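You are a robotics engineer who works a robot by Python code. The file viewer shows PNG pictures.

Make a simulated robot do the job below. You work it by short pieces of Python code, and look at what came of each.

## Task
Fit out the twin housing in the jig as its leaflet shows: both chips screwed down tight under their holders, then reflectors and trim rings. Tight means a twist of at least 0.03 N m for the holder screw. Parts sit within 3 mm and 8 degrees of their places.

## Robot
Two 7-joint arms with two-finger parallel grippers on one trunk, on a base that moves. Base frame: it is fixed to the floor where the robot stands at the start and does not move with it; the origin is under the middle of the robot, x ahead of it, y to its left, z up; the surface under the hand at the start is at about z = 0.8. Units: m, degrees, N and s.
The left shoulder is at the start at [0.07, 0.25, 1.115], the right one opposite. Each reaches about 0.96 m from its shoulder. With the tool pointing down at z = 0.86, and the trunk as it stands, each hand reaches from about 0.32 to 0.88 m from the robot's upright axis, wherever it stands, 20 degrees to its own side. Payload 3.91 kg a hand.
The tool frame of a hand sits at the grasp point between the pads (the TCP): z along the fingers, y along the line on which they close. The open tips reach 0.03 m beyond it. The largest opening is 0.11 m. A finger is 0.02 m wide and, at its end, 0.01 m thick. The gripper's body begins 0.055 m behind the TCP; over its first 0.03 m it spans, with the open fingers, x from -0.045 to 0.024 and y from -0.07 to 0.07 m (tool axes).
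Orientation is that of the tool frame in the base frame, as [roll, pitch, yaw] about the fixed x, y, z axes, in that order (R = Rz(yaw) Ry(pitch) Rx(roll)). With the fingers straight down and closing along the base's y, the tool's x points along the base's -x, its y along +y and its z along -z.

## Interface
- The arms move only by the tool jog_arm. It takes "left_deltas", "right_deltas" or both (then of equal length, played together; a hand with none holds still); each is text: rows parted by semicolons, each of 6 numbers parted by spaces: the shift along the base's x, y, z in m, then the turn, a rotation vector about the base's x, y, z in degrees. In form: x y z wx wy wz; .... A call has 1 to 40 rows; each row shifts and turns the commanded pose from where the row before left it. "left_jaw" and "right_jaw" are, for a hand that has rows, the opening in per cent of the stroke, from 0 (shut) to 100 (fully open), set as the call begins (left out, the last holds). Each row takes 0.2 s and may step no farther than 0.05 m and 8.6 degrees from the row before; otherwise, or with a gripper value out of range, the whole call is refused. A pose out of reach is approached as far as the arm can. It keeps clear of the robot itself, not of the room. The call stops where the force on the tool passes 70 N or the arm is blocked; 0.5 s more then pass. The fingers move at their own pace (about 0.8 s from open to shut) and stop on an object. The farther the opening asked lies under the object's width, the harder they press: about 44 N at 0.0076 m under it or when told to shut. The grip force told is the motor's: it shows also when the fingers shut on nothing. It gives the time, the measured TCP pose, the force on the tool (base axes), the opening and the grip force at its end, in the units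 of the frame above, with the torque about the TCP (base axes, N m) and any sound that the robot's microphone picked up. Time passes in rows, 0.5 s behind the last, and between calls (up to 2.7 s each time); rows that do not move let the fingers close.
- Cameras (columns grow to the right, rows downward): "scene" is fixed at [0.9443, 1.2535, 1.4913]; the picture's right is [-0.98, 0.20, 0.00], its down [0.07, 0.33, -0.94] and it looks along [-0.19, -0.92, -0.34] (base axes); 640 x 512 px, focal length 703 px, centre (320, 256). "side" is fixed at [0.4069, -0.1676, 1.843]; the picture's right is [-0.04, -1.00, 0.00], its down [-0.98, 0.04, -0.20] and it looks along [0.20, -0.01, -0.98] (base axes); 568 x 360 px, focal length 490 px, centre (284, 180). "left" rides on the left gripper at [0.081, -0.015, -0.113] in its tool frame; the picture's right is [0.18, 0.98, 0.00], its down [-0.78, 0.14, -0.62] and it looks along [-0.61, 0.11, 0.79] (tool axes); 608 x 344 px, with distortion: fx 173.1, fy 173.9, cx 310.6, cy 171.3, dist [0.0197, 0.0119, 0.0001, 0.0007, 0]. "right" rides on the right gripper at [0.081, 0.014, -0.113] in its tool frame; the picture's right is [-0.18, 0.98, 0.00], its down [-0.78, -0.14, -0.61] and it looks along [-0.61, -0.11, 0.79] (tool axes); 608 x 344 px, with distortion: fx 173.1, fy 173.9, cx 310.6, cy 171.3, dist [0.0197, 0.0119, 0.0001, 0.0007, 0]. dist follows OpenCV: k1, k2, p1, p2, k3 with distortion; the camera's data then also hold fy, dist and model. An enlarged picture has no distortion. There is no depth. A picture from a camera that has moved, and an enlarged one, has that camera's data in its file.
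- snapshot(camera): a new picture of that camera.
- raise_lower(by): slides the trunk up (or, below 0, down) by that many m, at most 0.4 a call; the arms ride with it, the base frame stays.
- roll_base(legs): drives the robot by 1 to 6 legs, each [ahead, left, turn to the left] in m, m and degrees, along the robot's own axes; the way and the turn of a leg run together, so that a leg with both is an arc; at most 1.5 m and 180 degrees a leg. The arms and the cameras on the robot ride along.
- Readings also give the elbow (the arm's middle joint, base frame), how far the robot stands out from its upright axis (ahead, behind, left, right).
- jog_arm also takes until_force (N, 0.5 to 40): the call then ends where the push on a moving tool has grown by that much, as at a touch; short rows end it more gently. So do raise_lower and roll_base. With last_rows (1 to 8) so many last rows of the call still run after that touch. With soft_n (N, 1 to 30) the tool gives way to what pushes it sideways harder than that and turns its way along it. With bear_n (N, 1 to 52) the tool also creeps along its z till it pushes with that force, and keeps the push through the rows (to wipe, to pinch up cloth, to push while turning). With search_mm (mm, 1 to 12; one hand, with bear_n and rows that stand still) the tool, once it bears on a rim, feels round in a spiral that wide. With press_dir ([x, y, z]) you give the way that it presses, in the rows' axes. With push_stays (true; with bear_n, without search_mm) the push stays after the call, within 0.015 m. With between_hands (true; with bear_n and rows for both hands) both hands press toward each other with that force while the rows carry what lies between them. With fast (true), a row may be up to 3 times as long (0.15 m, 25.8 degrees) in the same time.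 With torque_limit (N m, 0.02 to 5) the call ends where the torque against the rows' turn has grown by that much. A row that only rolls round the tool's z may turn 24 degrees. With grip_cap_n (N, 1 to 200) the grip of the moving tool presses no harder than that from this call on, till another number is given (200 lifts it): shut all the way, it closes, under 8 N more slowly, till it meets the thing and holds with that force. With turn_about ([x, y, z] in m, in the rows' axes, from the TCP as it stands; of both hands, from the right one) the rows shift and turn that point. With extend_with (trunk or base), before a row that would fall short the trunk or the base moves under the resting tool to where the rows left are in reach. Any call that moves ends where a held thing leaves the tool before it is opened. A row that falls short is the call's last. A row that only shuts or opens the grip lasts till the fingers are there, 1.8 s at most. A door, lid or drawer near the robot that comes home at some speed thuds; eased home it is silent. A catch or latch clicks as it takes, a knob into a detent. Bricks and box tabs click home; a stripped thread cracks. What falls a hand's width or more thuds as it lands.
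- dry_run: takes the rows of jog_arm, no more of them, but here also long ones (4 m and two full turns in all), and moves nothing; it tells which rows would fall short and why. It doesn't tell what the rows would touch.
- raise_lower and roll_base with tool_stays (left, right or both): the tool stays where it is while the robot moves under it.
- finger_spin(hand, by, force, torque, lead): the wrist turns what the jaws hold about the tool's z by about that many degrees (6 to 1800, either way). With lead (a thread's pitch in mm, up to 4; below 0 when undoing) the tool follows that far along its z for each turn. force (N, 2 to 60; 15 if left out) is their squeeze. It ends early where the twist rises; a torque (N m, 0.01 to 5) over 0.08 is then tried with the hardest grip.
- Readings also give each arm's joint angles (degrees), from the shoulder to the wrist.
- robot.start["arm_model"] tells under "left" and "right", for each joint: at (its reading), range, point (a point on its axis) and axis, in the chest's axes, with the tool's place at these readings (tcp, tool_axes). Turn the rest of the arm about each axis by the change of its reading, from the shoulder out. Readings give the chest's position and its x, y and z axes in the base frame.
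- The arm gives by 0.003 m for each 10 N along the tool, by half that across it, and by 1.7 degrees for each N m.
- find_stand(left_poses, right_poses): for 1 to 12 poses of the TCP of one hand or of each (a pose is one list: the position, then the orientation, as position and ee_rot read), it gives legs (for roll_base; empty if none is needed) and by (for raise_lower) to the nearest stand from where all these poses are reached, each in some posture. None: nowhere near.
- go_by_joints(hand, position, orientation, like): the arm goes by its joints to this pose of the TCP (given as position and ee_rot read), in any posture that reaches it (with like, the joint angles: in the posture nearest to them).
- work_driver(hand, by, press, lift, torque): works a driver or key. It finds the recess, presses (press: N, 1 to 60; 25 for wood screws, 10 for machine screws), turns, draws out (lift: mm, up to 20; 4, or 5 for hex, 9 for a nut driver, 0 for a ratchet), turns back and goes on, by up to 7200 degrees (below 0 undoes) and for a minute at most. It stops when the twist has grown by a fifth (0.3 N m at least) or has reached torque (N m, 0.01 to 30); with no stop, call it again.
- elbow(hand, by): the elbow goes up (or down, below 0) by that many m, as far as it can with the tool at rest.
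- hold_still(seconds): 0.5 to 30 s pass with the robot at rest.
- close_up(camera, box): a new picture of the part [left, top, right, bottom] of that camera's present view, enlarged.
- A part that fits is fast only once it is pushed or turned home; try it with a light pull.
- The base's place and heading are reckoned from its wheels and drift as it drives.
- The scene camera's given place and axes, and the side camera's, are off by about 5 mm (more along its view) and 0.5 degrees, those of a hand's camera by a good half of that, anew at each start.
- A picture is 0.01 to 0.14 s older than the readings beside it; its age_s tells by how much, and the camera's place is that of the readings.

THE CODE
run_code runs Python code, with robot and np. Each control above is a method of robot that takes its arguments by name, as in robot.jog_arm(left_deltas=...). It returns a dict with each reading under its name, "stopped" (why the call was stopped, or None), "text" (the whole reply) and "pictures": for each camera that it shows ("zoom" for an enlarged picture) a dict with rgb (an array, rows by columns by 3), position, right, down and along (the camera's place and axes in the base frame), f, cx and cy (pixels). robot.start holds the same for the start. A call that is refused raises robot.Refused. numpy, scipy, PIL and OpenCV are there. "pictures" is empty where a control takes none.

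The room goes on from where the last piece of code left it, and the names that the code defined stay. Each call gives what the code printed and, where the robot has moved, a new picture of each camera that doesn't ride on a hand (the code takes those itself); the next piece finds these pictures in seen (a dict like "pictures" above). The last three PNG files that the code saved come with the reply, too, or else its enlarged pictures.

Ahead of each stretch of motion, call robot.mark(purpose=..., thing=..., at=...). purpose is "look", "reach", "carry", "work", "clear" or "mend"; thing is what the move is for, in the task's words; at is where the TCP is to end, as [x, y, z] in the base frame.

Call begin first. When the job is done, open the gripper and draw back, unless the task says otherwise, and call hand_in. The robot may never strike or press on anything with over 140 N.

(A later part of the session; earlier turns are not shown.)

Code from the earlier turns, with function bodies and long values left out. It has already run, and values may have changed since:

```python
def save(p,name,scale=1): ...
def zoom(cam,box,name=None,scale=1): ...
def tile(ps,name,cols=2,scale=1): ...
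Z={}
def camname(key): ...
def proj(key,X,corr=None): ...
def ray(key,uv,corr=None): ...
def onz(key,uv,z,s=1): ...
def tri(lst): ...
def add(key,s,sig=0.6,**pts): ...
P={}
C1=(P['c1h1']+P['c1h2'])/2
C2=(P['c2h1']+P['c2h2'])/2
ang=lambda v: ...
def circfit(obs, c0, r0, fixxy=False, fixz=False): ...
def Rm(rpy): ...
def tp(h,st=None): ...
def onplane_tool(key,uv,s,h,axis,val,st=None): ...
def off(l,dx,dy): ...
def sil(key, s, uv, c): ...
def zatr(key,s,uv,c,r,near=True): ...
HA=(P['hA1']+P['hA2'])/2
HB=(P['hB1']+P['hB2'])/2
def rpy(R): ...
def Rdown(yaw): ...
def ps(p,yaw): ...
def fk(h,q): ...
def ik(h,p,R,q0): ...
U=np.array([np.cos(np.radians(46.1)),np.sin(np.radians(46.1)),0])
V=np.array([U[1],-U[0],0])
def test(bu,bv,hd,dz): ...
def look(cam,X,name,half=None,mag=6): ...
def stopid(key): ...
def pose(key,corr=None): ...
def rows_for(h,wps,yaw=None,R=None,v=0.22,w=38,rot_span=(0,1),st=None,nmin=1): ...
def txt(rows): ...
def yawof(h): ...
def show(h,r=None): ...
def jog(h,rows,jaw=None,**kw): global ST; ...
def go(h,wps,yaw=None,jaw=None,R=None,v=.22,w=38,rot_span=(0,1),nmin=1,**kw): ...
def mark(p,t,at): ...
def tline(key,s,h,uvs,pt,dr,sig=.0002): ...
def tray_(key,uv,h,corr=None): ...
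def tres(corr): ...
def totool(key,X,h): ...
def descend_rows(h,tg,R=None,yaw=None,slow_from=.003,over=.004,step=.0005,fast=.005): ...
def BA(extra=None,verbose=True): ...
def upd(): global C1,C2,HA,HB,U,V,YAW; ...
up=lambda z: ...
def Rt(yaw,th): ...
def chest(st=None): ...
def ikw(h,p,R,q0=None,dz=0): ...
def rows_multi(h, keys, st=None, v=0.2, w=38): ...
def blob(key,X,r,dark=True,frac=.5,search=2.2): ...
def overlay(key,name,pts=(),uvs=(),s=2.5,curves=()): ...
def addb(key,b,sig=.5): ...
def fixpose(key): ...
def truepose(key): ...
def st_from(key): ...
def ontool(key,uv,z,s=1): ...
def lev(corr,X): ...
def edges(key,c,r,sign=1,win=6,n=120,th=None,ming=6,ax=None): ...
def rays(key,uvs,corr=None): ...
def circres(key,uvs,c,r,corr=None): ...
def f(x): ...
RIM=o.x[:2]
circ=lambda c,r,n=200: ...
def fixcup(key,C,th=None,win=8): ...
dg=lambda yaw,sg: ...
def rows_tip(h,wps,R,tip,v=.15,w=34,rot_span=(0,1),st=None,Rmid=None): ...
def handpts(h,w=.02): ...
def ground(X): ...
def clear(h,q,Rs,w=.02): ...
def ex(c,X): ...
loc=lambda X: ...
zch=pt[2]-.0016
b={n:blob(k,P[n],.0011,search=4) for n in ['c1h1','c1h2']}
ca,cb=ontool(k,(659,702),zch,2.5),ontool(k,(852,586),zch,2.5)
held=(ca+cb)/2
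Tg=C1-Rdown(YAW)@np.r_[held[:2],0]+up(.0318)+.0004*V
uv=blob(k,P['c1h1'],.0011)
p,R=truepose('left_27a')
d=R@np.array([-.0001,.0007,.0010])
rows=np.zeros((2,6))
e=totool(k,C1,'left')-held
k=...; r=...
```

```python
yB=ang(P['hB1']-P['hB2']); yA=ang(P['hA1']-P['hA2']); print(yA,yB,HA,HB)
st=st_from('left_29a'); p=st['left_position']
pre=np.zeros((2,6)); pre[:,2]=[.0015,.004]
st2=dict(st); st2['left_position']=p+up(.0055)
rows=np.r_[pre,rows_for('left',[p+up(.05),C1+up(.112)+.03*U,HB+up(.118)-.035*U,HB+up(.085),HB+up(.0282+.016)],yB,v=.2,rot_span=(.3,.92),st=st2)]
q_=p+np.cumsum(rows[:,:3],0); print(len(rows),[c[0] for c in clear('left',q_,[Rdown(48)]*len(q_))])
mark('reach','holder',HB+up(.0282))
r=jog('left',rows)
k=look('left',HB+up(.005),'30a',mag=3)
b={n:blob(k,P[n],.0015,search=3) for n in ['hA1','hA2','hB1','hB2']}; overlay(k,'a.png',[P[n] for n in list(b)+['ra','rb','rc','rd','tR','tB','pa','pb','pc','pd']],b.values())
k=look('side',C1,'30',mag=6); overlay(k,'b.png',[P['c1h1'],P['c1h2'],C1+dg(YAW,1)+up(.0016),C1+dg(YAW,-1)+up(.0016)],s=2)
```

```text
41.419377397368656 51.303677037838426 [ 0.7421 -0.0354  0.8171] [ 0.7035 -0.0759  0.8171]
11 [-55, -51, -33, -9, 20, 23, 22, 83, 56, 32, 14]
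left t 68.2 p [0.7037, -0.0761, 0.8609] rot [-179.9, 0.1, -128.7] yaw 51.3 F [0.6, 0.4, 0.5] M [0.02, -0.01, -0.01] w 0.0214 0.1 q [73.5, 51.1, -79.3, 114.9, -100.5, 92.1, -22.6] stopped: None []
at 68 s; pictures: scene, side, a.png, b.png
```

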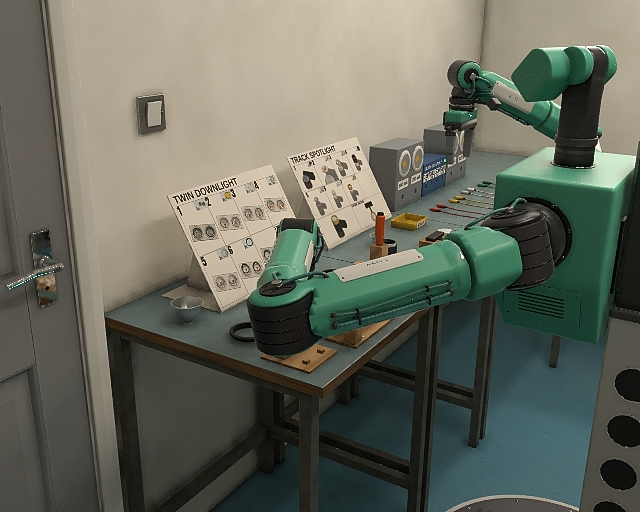

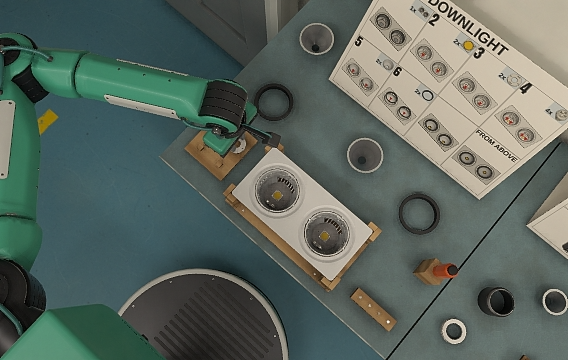

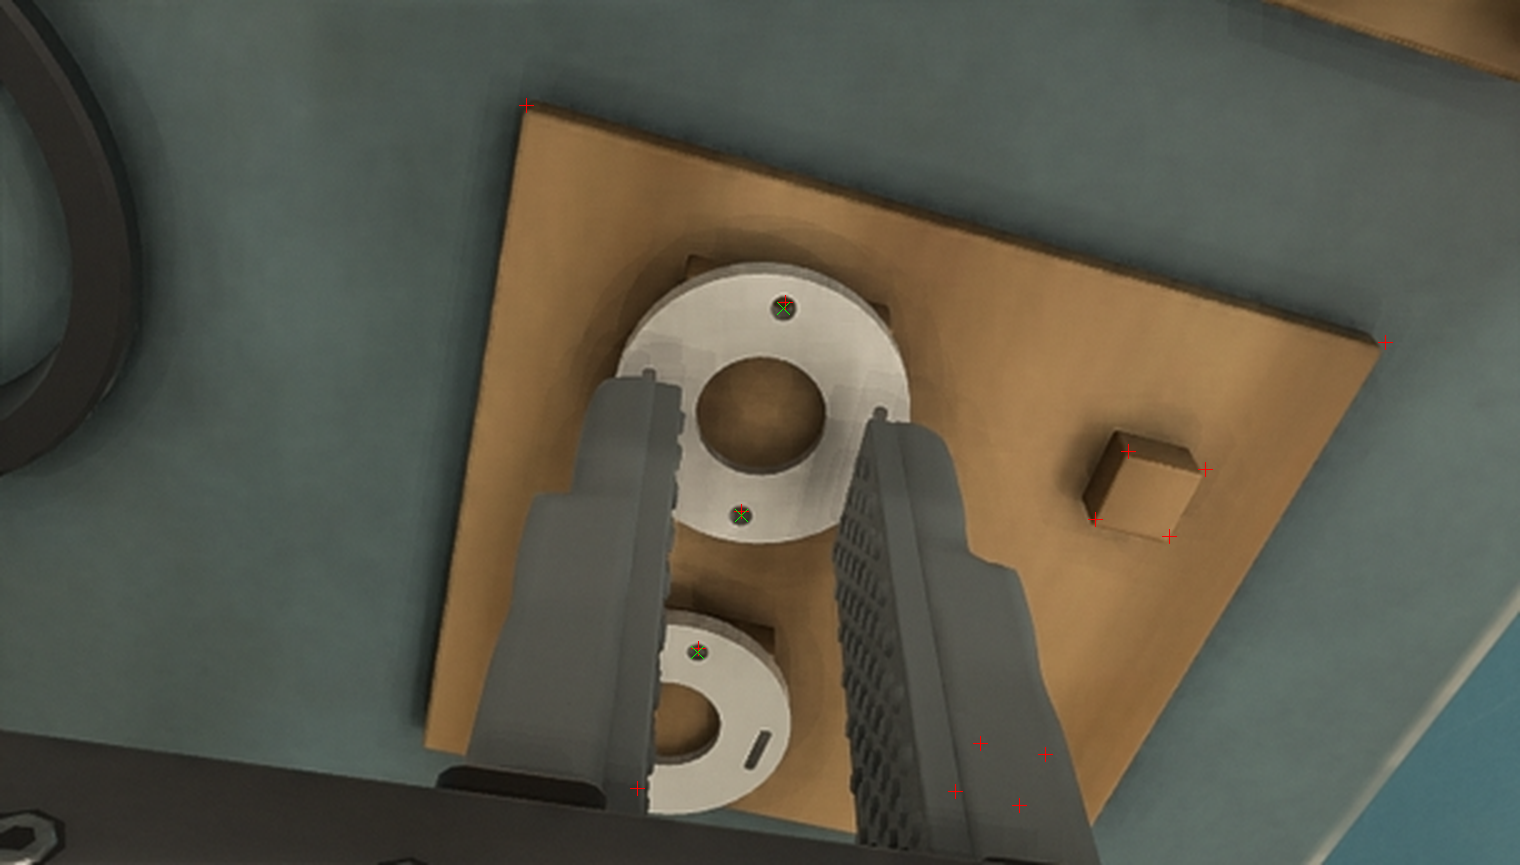

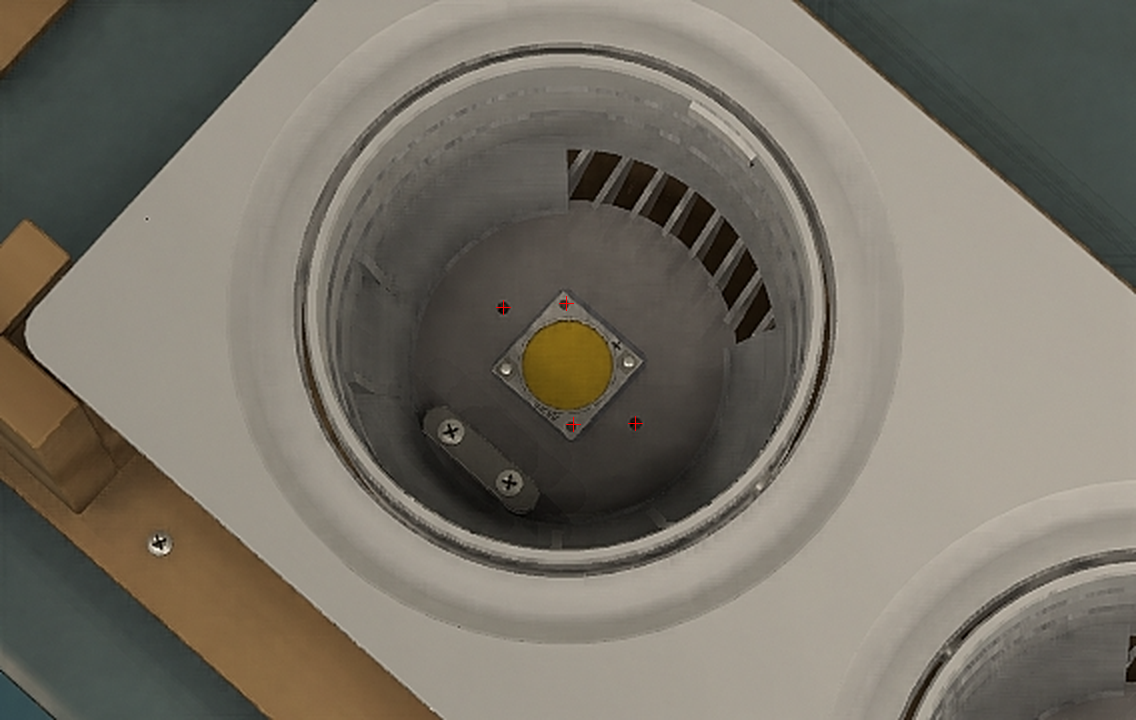

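```python
k='left_30a'; addb(k,{n:b[n] for n in ['hA2','hB1','hB2']}); add(k,2.5,sig=.9,tR=(526,108),tB=(1382,348),pb=(1127,456),pc=(1201,474),pd=(1167,541),pa=(1094,523)); fixpose(k)
rows=rows_for('left',[HB+up(.0279)],yB,v=.03,st=st_from(k)); print(rows.sum(0),len(rows))
r=jog('left',rows,jaw=.048)
k=look('left',HB,'31a',mag=3)
b={n:blob(k,P[n],.0015,search=3) for n in ['hA2','hB1','hB2']}; overlay(k,'a.png',[P[n] for n in list(b)+['tR','tB','pa','pb','pc','pd']],b.values())
```

```text
fix [ 0.11 -0.47 -0.34] [ 0.02  0.02 -0.01] max res 1.3
[-0.0003 -0.0002 -0.0159  0.116  -0.0205  0.0237] 4
left t 69.5 p [0.7037, -0.077, 0.8447] rot [-180.0, 0.1, -128.8] yaw 51.2 F [0.3, 0.6, 0.2] M [0.04, 0.01, 0.02] w 0.048 0.1 q [72.1, 50.9, -80.0, 114.5, -102.0, 90.9, -22.8] stopped: None []
at 69 s; pictures: scene, side, a.png
```

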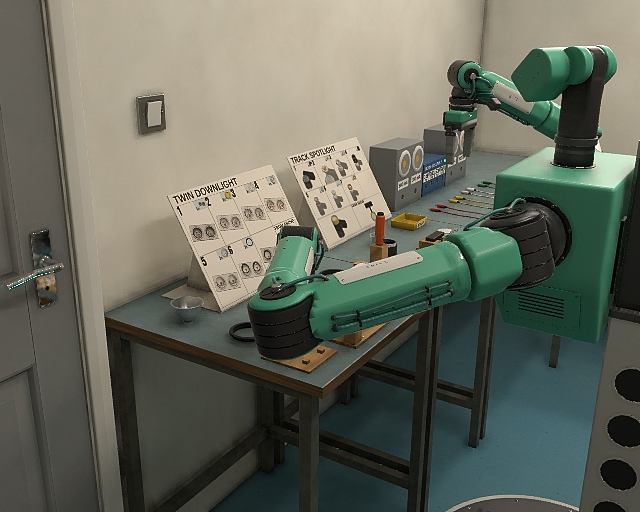

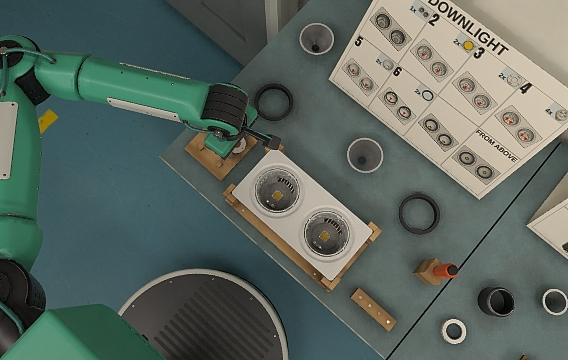

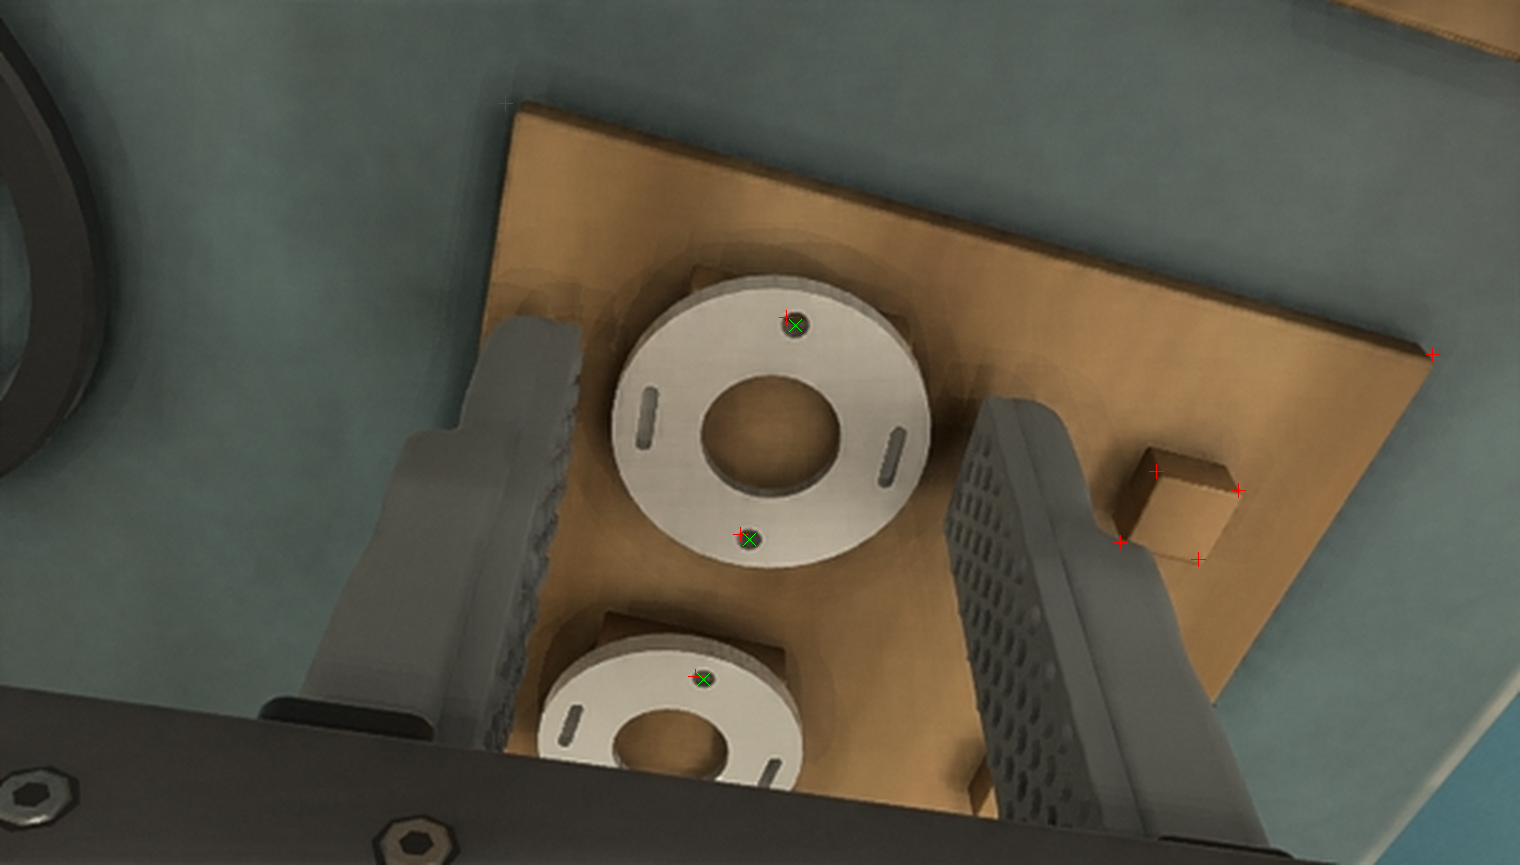

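```python
k='left_31a'; addb(k,b); add(k,2.5,sig=.9,tR=(515,112),tB=(1433,362),pb=(1160,478),pc=(1240,496),pd=(1200,565)); fixpose(k)
ht=totool(k,HB,'left'); print(ht*1000)
assert .0268<ht[2]<.0290
r=jog('left',np.zeros((4,6)),jaw=0,grip_cap_n=10)
k=look('left',HB,'32a',mag=3)
b={n:blob(k,P[n],.0015,search=3) for n in ['hA2','hB1','hB2']}; overlay(k,'a.png',[P[n] for n in list(b)+['tR','tB','pa','pb','pc','pd']],b.values())
def heldholder(k,z):
    p,R=truepose(k); o=[]
    for x in(-.0156,.0156):
        uv=blob(k,p+R@np.array([x,0,z]),.0015,search=3); o.append(ontool(k,uv,z))
    c=(o[0]+o[1])/2; a=ang(o[1]-o[0]); print('held',(c*1000).round(2),'angle in tool %.2f'%a,'dist %.2f'%(np.linalg.norm(o[0]-o[1])*1000)); return c,a
k=look('left',HB,'32b',mag=6); hc,ha=heldholder(k,ht[2])
```

```text
fix [-0.99 -0.48 -1.58] [ 0.02 -0.01 -0.02] max res 1.0
[-0.0001 -0.1262 27.8014]
left t 71.0 p [0.7036, -0.0772, 0.8449] rot [179.9, 0.3, -128.7] yaw 51.3 F [1.4, 0.7, 2.4] M [0.04, 0.0, -0.01] w 0.0387 8.9 q [72.2, 50.8, -80.0, 114.3, -101.9, 91.1, -22.8] stopped: None []
held [-0.15 -0.03 27.8 ] angle in tool -0.08 dist 30.85
at 71 s; pictures: scene, side, a.png
```

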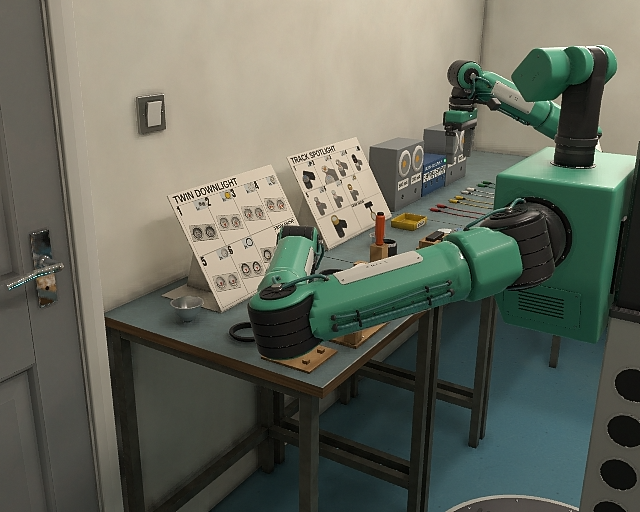

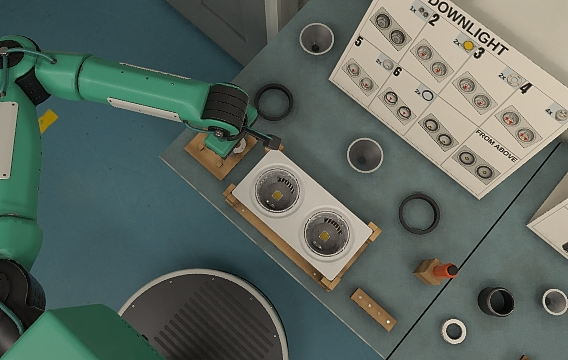

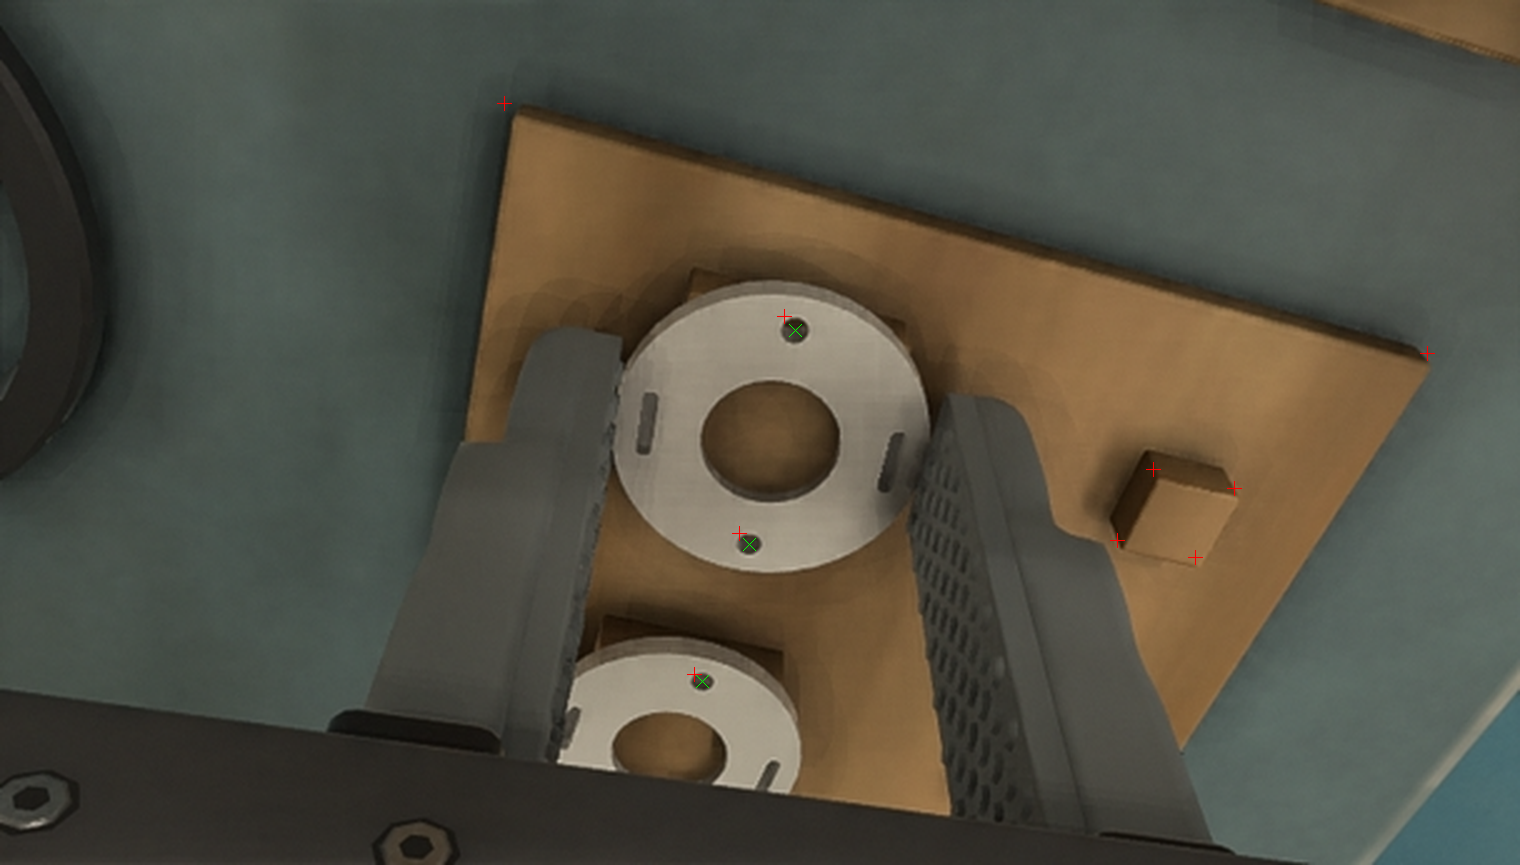

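```python
p,R=truepose('left_31a'); st={'left_position':p,'left_ee_rot':r['left_ee_rot']}
mark('carry','holder',C2+up(.04))
rows=rows_for('left',[p+up(.04),p+up(.09)-.035*U,C1+up(.12),C2+up(.114)+.025*U,C2+up(.096)],YAW,v=.15,rot_span=(.15,.9),st=st)
q_=p+np.cumsum(rows[:,:3],0); print(len(rows),[c[0] for c in clear('left',q_,[Rdown(48)]*len(q_),.04)])
r=jog('left',rows)
k=look('left',C2+up(.03),'33a',mag=4); fixcup(k,C2,win=16,th=YAW+np.arange(95,266,3))
b={n:blob(k,P[n],.0011) for n in ['c2h2']}; print(b,proj(k,P['c2h2']))
overlay(k,'a.png',[P[n] for n in ['c2h1','c2h2','c2s1','c2s2']],b.values(),curves=[circ(C2+up(RIM[0]),RIM[1])])
hc,ha=heldholder(k,ht[2])
```

```text
16 [22, 37, 55, 65, 97, 108, 27, 30, 31, 31, 31, 29, 27, 25, 16, 8]
left t 74.6 p [0.4956, -0.2539, 0.9204] rot [179.9, -0.4, -133.6] yaw 46.4 F [-0.8, 0.4, -0.1] M [-0.05, -0.02, 0.03] w 0.0387 9.1 q [82.2, 13.6, -81.4, 103.7, -95.9, 97.9, -1.1] stopped: None []
fixcup [ 0.13 -0.46  0.63] [ 0.01  0.   -0.  ] 57 0.16 C in tool [-1.79 -1.29 94.56] [ 179.83   -0.37 -133.55]
{'c2h2': array([311.4127,  83.2731])} [310.8792  83.3359]
held [-0.17 -0.03 27.8 ] angle in tool -0.05 dist 30.81
at 75 s; pictures: scene, side, a.png
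```

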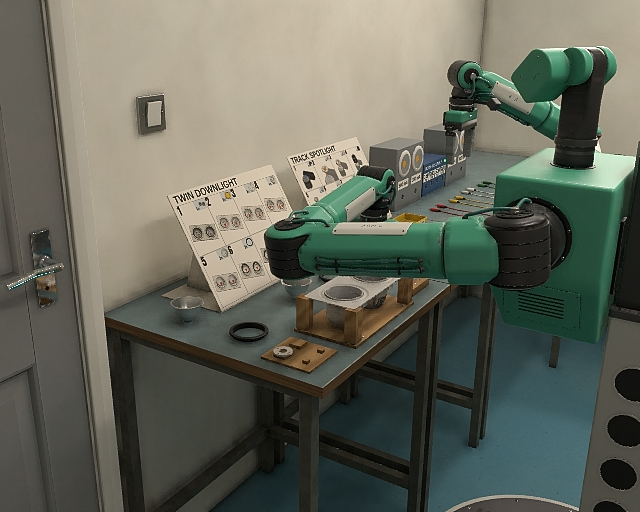

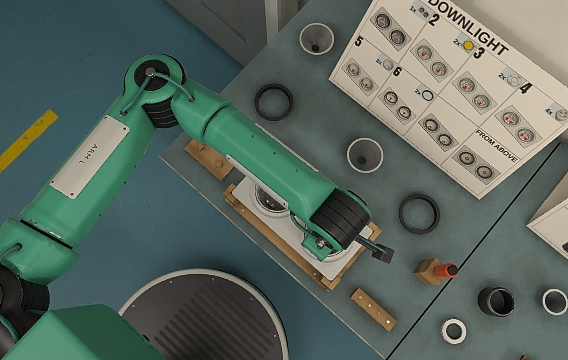

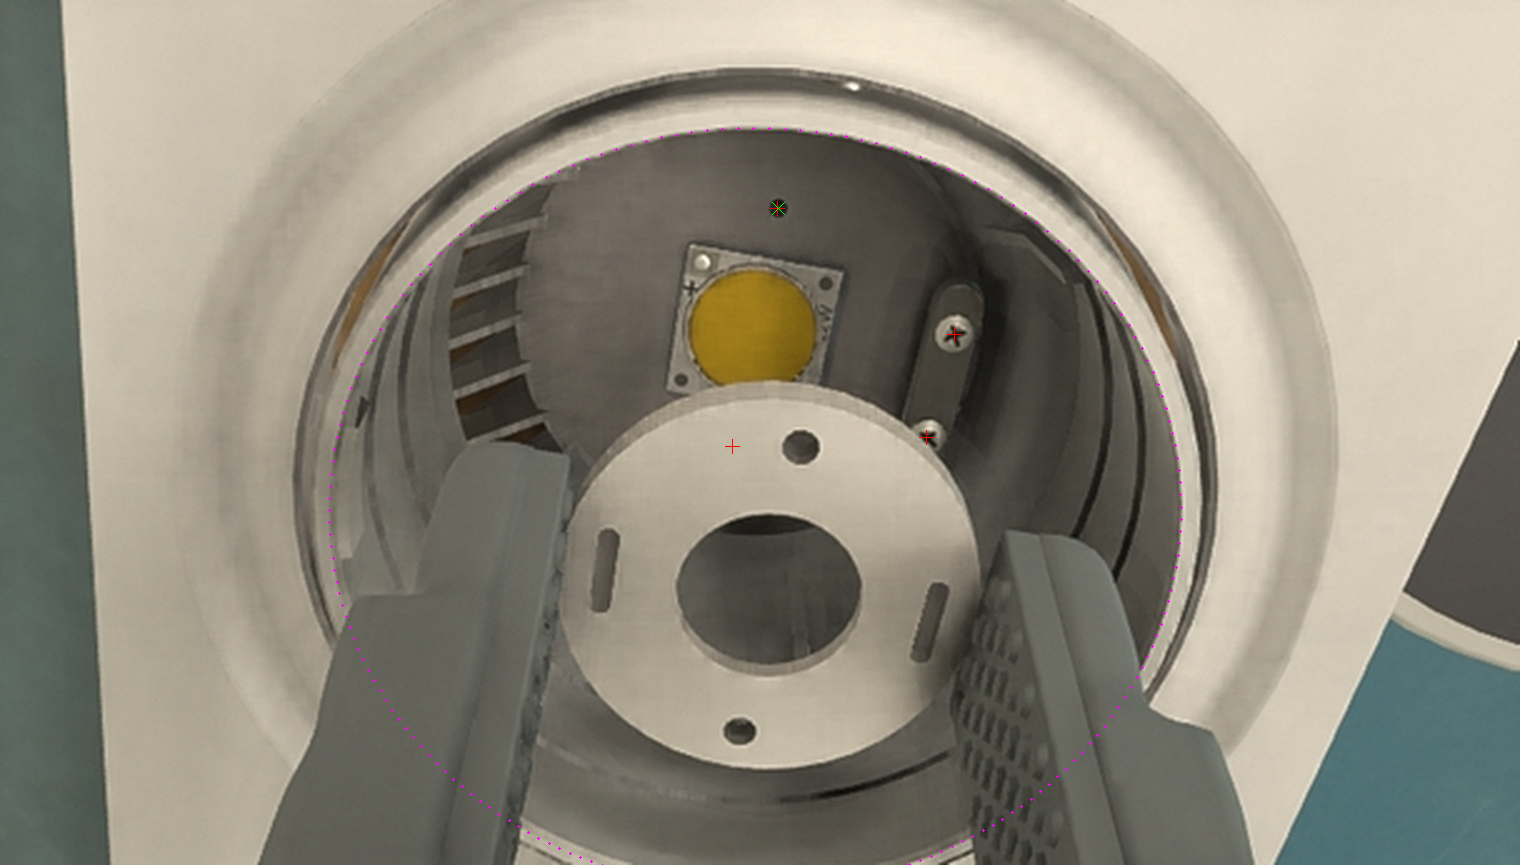

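```python
k='left_33a'
def chipoff(k,C,z=.0016):
    o=[]
    for sg in(1,-1):
        uv=blob(k,C+dg(YAW,sg)+up(z),.0008,search=3)
        if uv is None: return None
        o.append(onz(k,uv,C[2]+z))
    c=(o[0]+o[1])/2-C; print('chip u,v',np.round([c@U*1000,c@V*1000],2),'yaw err %.2f'%(ang(o[0]-o[1])+45-YAW),'dist %.2f'%(np.linalg.norm(o[0]-o[1])*1000)); return c
addb(k,b); add(k,2.5,c2s2=(955,334)); fixcup(k,C2,th=YAW+np.arange(95,266,3))
chipoff(k,C2); chipoff('side_14',C2); chipoff('side_30',C1); chipoff('left_29a',C1); chipoff('left_13a',C2)
Tg=C2-Rdown(YAW)@np.r_[hc[:2],0]+up(.0312+.012)-.0002*U
rows=rows_for('left',[Tg+up(.03),Tg],YAW,v=.06,rot_span=(0,.5),st=st_from(k)); print(rows.sum(0),len(rows))
r=jog('left',rows)
k=look('left',C2+up(.02),'34a',mag=3.5); fixcup(k,C2,win=16,th=YAW+np.arange(95,266,3))
overlay(k,'a.png',[P[n] for n in ['c2h1','c2h2','c2s1','c2s2']],curves=[circ(C2+up(RIM[0]),RIM[1])])
```

```text
fixcup [ 0.18 -0.47  0.57] [-0.   -0.02 -0.02] 56 0.18 C in tool [-1.78 -1.25 94.62] [ 179.85   -0.35 -133.55]
chip u,v [-0.57  0.32] yaw err -0.13 dist 21.59
chip u,v [-0.23  0.27] yaw err -0.10 dist 21.71
chip u,v [ 0.09 -0.46] yaw err -0.17 dist 21.76
chip u,v [-0.09 -0.36] yaw err -0.26 dist 21.58
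chip u,v [0.47 0.89] yaw err -0.35 dist 21.53
[ 0.0013 -0.0001 -0.0514  0.1521 -0.3531 -0.0223] 6
left t 76.1 p [0.499, -0.2555, 0.8715] rot [-179.7, 0.1, -133.6] yaw 46.4 F [0.4, 0.9, -0.3] M [0.01, -0.02, 0.02] w 0.0387 9.3 q [78.7, 14.0, -85.0, 103.1, -100.7, 94.6, -1.9] stopped: None []
fixcup [ 0.57 -1.89 -0.69] [ 0.02  0.01 -0.  ] 57 0.11 C in tool [ 0.6   0.72 44.18] [-179.84    0.01 -133.59]
at 76 s; pictures: scene, side, a.png
```

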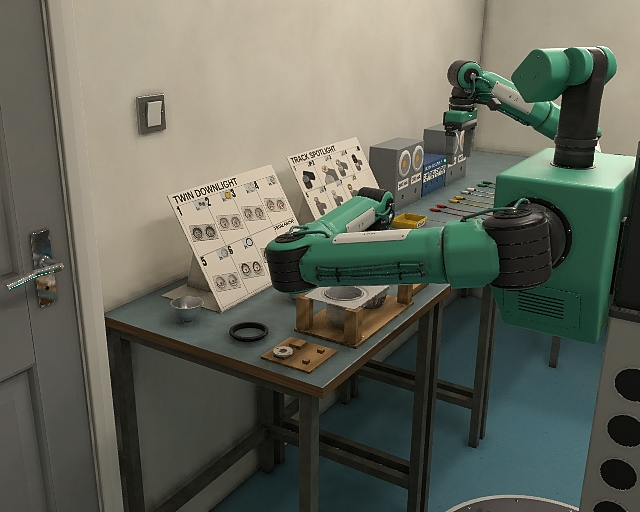

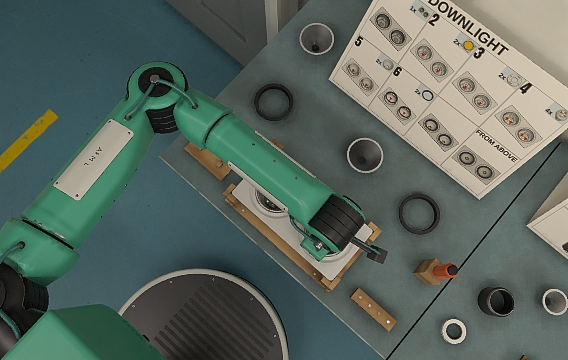

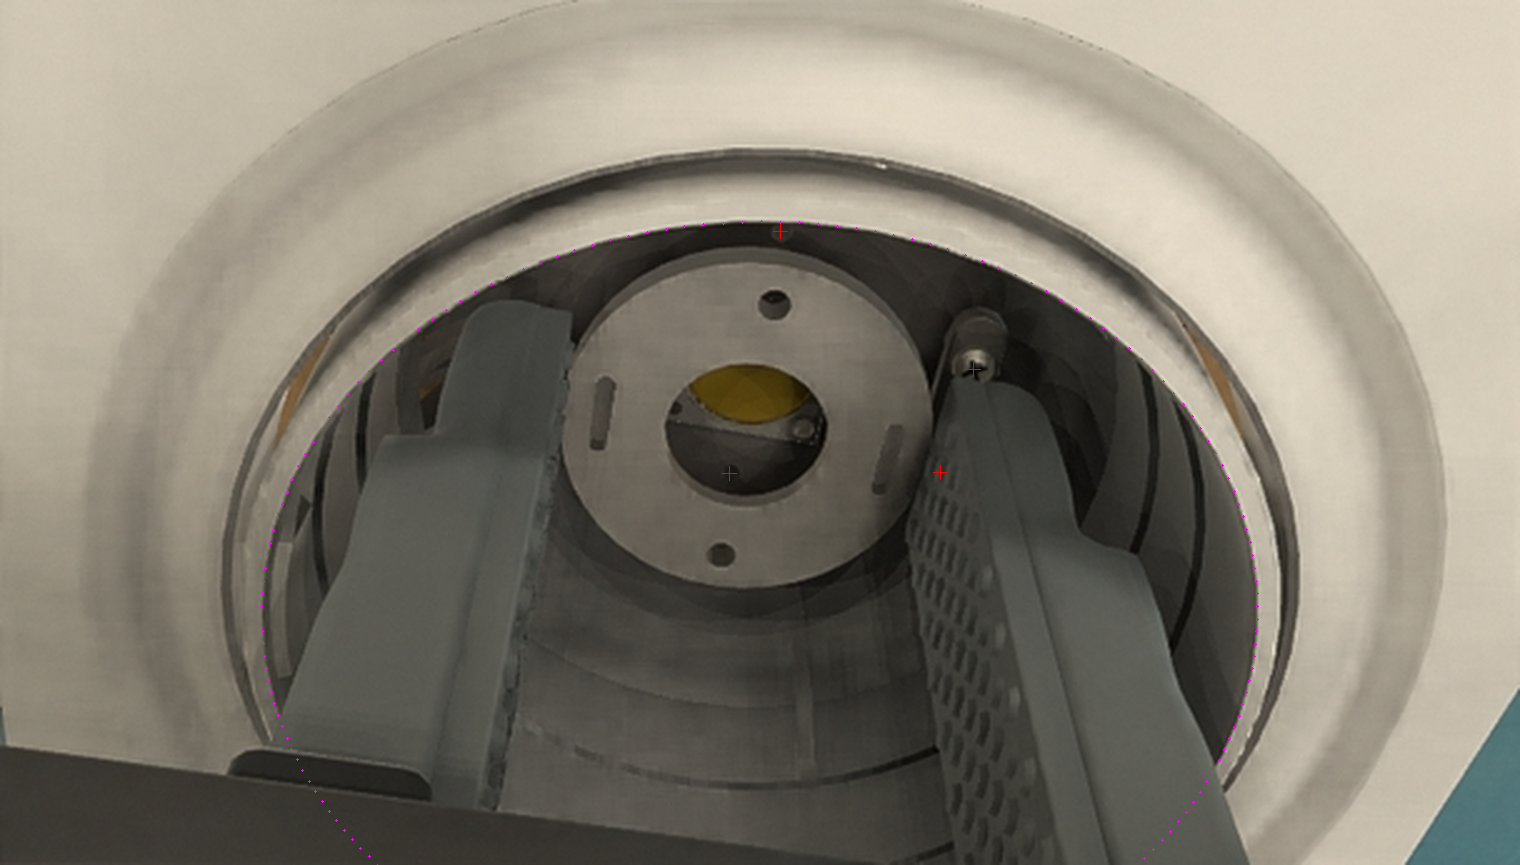

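```python
k='left_34a'; p,R=truepose(k); aim=C2-.0001*U+.00015*V
d=aim-(p+R@np.r_[hc[:2],.0317]); print(d*1000)
rows=np.zeros((20,6)); rows[0,:2]=d[:2]; rows[:2,2]=-.0012; rows[2:,2]=-.0005
r=jog('left',rows,until_force=2.5)
k=look('left',C2+up(.02),'35a',mag=3.5); fixcup(k,C2,win=16,th=YAW+np.arange(95,266,3))
overlay(k,'a.png',[P[n] for n in ['c2h1','c2h2','c2s1','c2s2']],curves=[circ(C2+up(RIM[0]),RIM[1])]); hc,ha=heldholder(k,ht[2])
```

```text
[ -1.009   -0.2417 -12.4862]
left t 79.4 p [0.4978, -0.2554, 0.8633] rot [-179.7, 0.0, -133.6] yaw 46.4 F [0.1, 0.0, -1.3] M [0.01, 0.01, -0.01] w 0.0387 9.2 q [78.2, 13.8, -85.4, 102.9, -101.2, 94.1, -2.0] stopped: stopped in row 14 (left hand): the force on the tool changed by as much as was asked; the commanded pose now lies on the row's line, as far along as the tool got []
fixcup [ 0.6  -0.44  0.03] [ 0.01  0.01 -0.  ] 57 0.13 C in tool [-0.72  0.19 37.91] [-179.78   -0.05 -133.64]
held [-0.09  0.08 27.8 ] angle in tool 0.18 dist 31.04
at 80 s; pictures: scene, side, a.png
```

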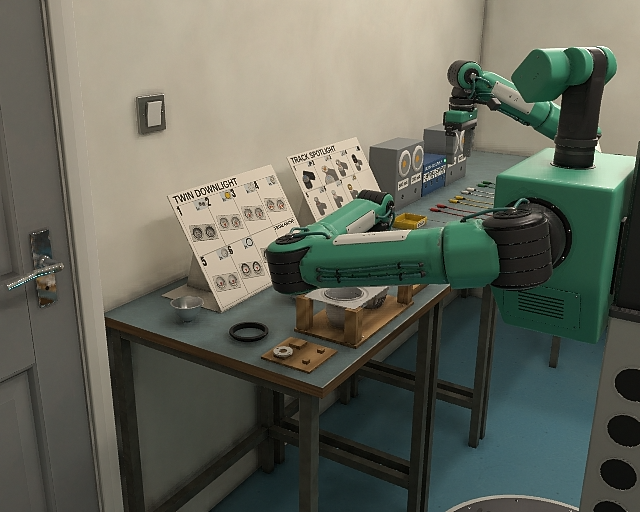

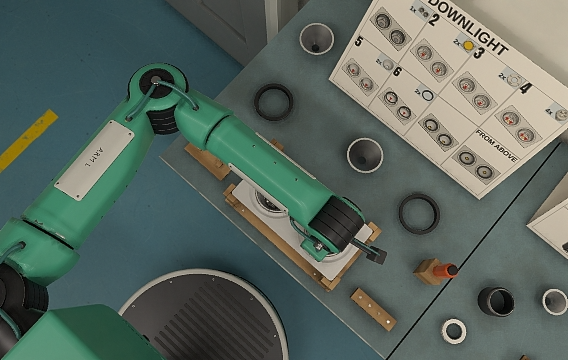

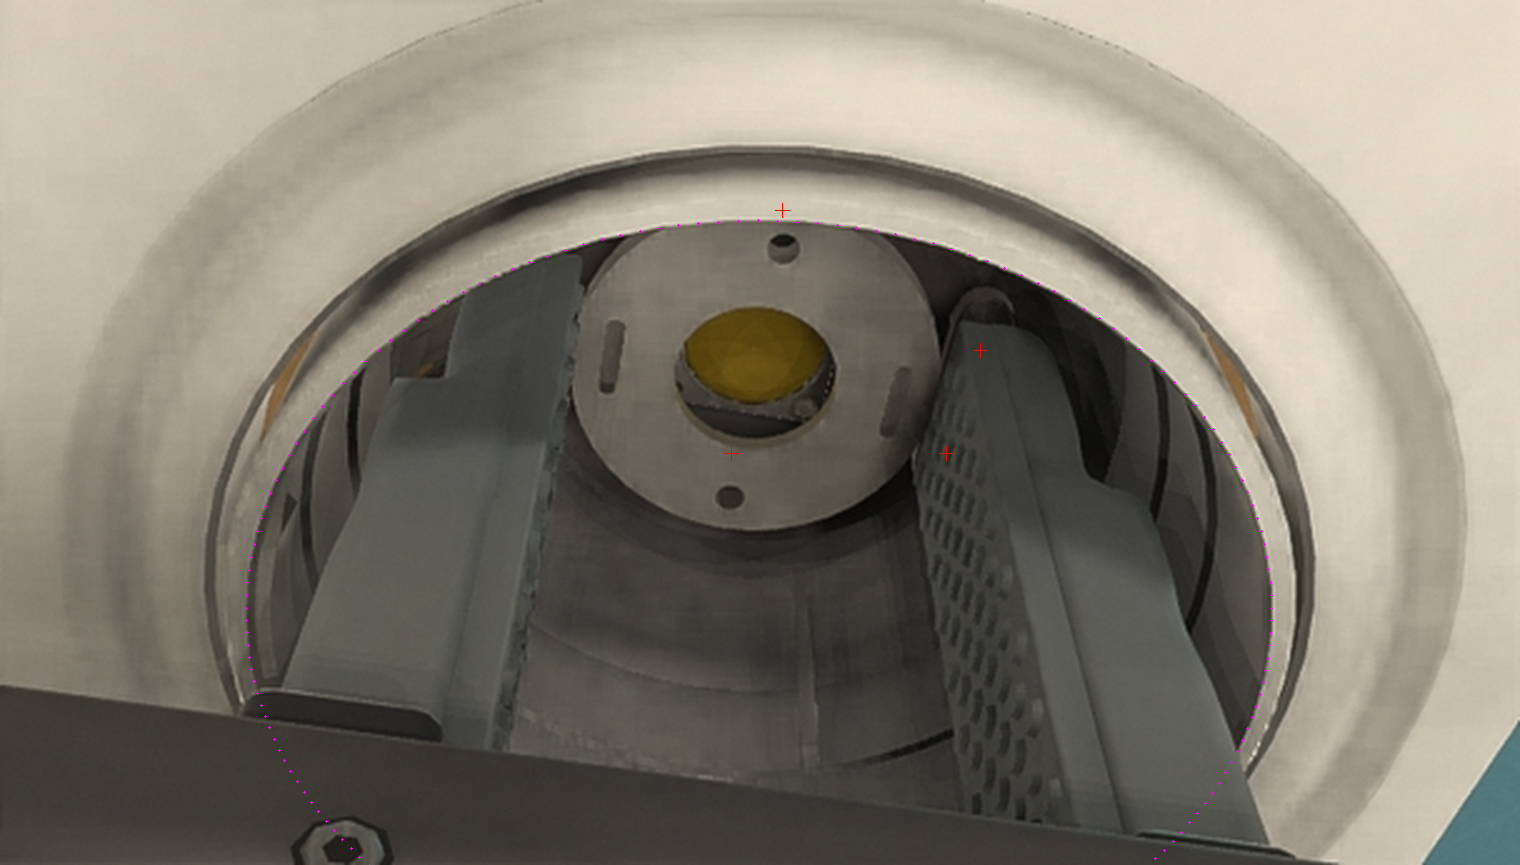

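```python
hc=np.array([-.00016,-.00003,.0278])
def err(k,aim,hc): 
    p,R=truepose(k); d=aim-(p+R@np.r_[hc[:2],.0317]); print('err u,v,z',np.round([d@U*1000,d@V*1000,d[2]*1000],2)); return d
d=err('left_35a',aim,hc); rows=np.zeros((2,6)); rows[0,:2]=d[:2]*.85; rows[0,2]=.0003
r=jog('left',rows)
k=look('left',C2+up(.02),'36a',mag=3.5); fixcup(k,C2,win=16,th=YAW+np.arange(95,266,3)); d=err(k,aim,hc)
```

```text
err u,v,z [ 0.45 -0.04 -6.21]
left t 80.0 p [0.4975, -0.2541, 0.865] rot [-179.6, 0.0, -133.6] yaw 46.4 F [0.1, -0.7, -0.7] M [0.01, 0.03, 0.01] w 0.0387 9.1 q [78.2, 14.0, -85.4, 103.1, -101.2, 94.1, -1.9] stopped: None []
fixcup [ 1.08 -0.81  0.37] [ 0.01  0.01 -0.  ] 57 0.14 C in tool [ 0.31  0.2  38.03] [-179.7     0.05 -133.49]
err u,v,z [-0.56 -0.05 -6.33]
at 80 s; pictures: scene, side, 273_zoom.png
```

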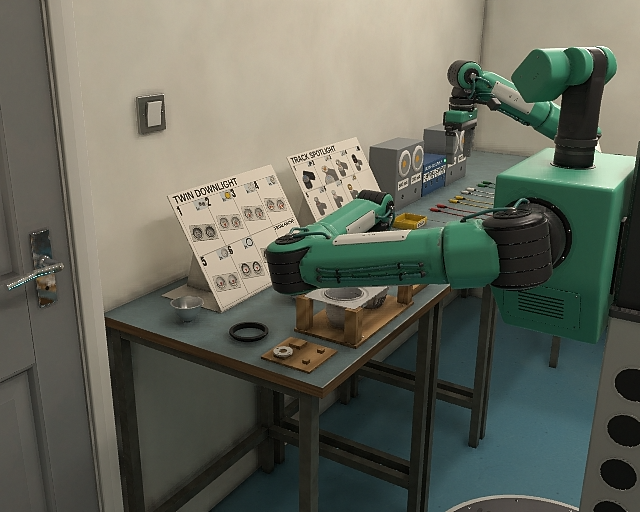

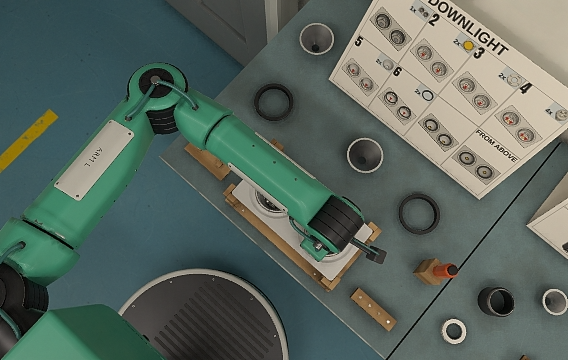

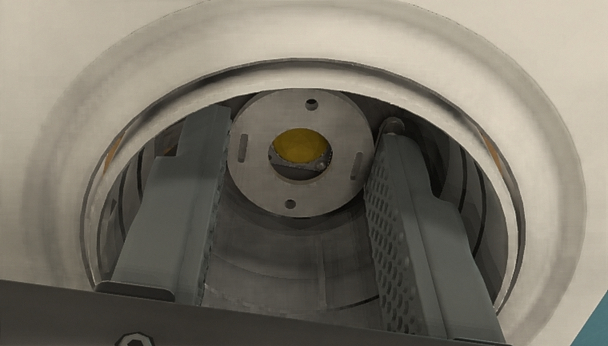

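```python
k=look('left',C2+up(.02),'36b',mag=3.5); print(Z[k]['position'],Z['left_36a']['position']); fixcup(k,C2,win=16,th=YAW+np.arange(95,266,3)); d=err(k,aim,hc)
```

```text
[ 0.4516 -0.3225  0.9766] [ 0.4516 -0.3225  0.9766]
fixcup [ 1.07 -0.8   0.36] [ 0.01  0.02 -0.  ] 57 0.12 C in tool [ 0.31  0.2  38.04] [-179.7     0.05 -133.49]
err u,v,z [-0.57 -0.04 -6.35]
at 80 s; pictures: 276_zoom.png
```

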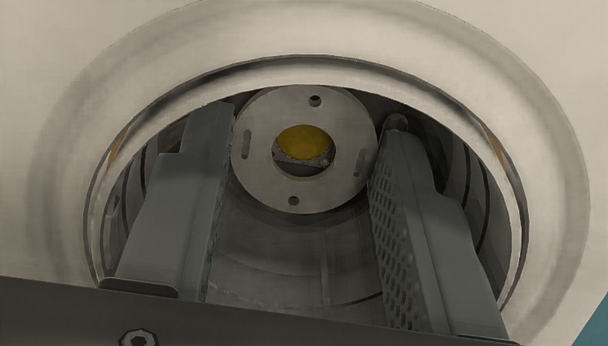

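```python
rows=np.zeros((1,6)); rows[0,:2]=d[:2]*.8
r=jog('left',rows)
k=look('left',C2+up(.02),'37a',mag=3.5); fixcup(k,C2,win=16,th=YAW+np.arange(95,266,3)); d=err(k,aim,hc)
if np.linalg.norm(d[:2])<.00033:
    mark('clear','holder',C2+up(.11))
    rows=np.zeros((2,6)); rows[0,2]=.002; rows[1,2]=.002
    r=jog('left',rows,jaw=.0420)
    k=look('left',C2+up(.02),'38a',mag=3.5); fixcup(k,C2,win=16,th=YAW+np.arange(95,266,3))
    overlay(k,'a.png',[P[n]+up(.0039) for n in ['c2h1','c2h2']],curves=[circ(C2+up(.0039),.0198),circ(C2+up(.0039),.0088)])
```

```text
left t 80.4 p [0.4972, -0.2542, 0.865] rot [-179.6, 0.0, -133.6] yaw 46.4 F [0.2, 0.1, -0.1] M [-0.02, 0.02, 0.02] w 0.0387 9.0 q [78.2, 13.9, -85.4, 103.1, -101.2, 94.1, -1.9] stopped: None []
fixcup [ 1.04 -0.59  0.  ] [0.01 0.02 0.  ] 54 0.12 C in tool [-0.18 -0.24 38.19] [-179.71    0.07 -133.67]
err u,v,z [-0.07  0.4  -6.49]
at 80 s; pictures: scene, side, 279_zoom.png
```

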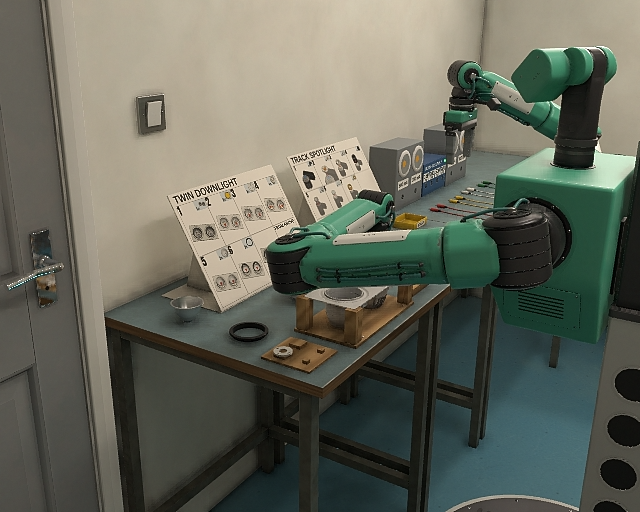

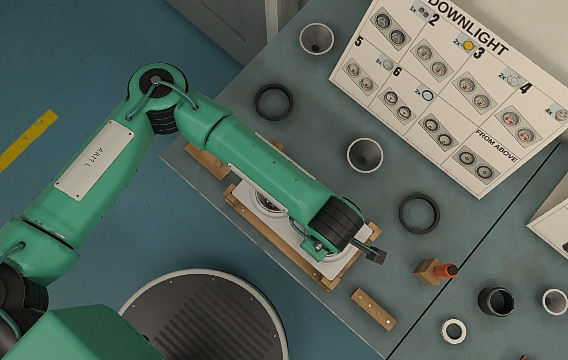

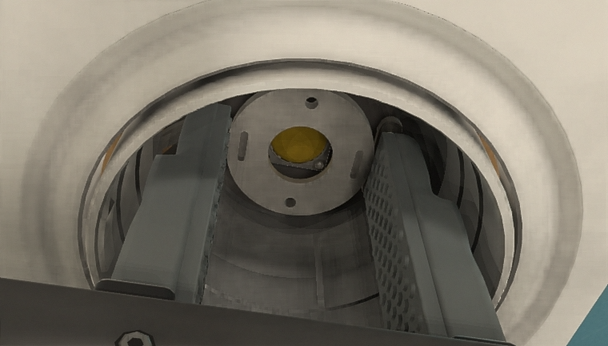

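```python
mark('clear','holder',C2+up(.11))
rows=np.zeros((2,6)); rows[1,2]=.003
r=jog('left',rows,jaw=.0420)
k=look('left',C2+up(.02),'38a',mag=3.5); fixcup(k,C2,win=16,th=YAW+np.arange(95,266,3))
overlay(k,'a.png',[P[n]+up(.0039) for n in ['c2h1','c2h2']],curves=[circ(C2+up(.0039),.0198),circ(C2+up(.0039),.0088)])
```

```text
left t 81.2 p [0.4961, -0.2546, 0.8688] rot [-179.7, 0.1, -133.6] yaw 46.4 F [0.1, -0.3, 0.5] M [0.0, -0.01, 0.0] w 0.0417 0.0 q [78.5, 13.8, -85.2, 103.1, -100.9, 94.4, -1.8] stopped: None []
fixcup [ 1.04  0.67 -0.28] [-0.    0.01 -0.  ] 57 0.13 C in tool [-0.92 -0.37 41.39] [-179.77   -0.01 -133.51]
at 81 s; pictures: scene, side, a.png
```

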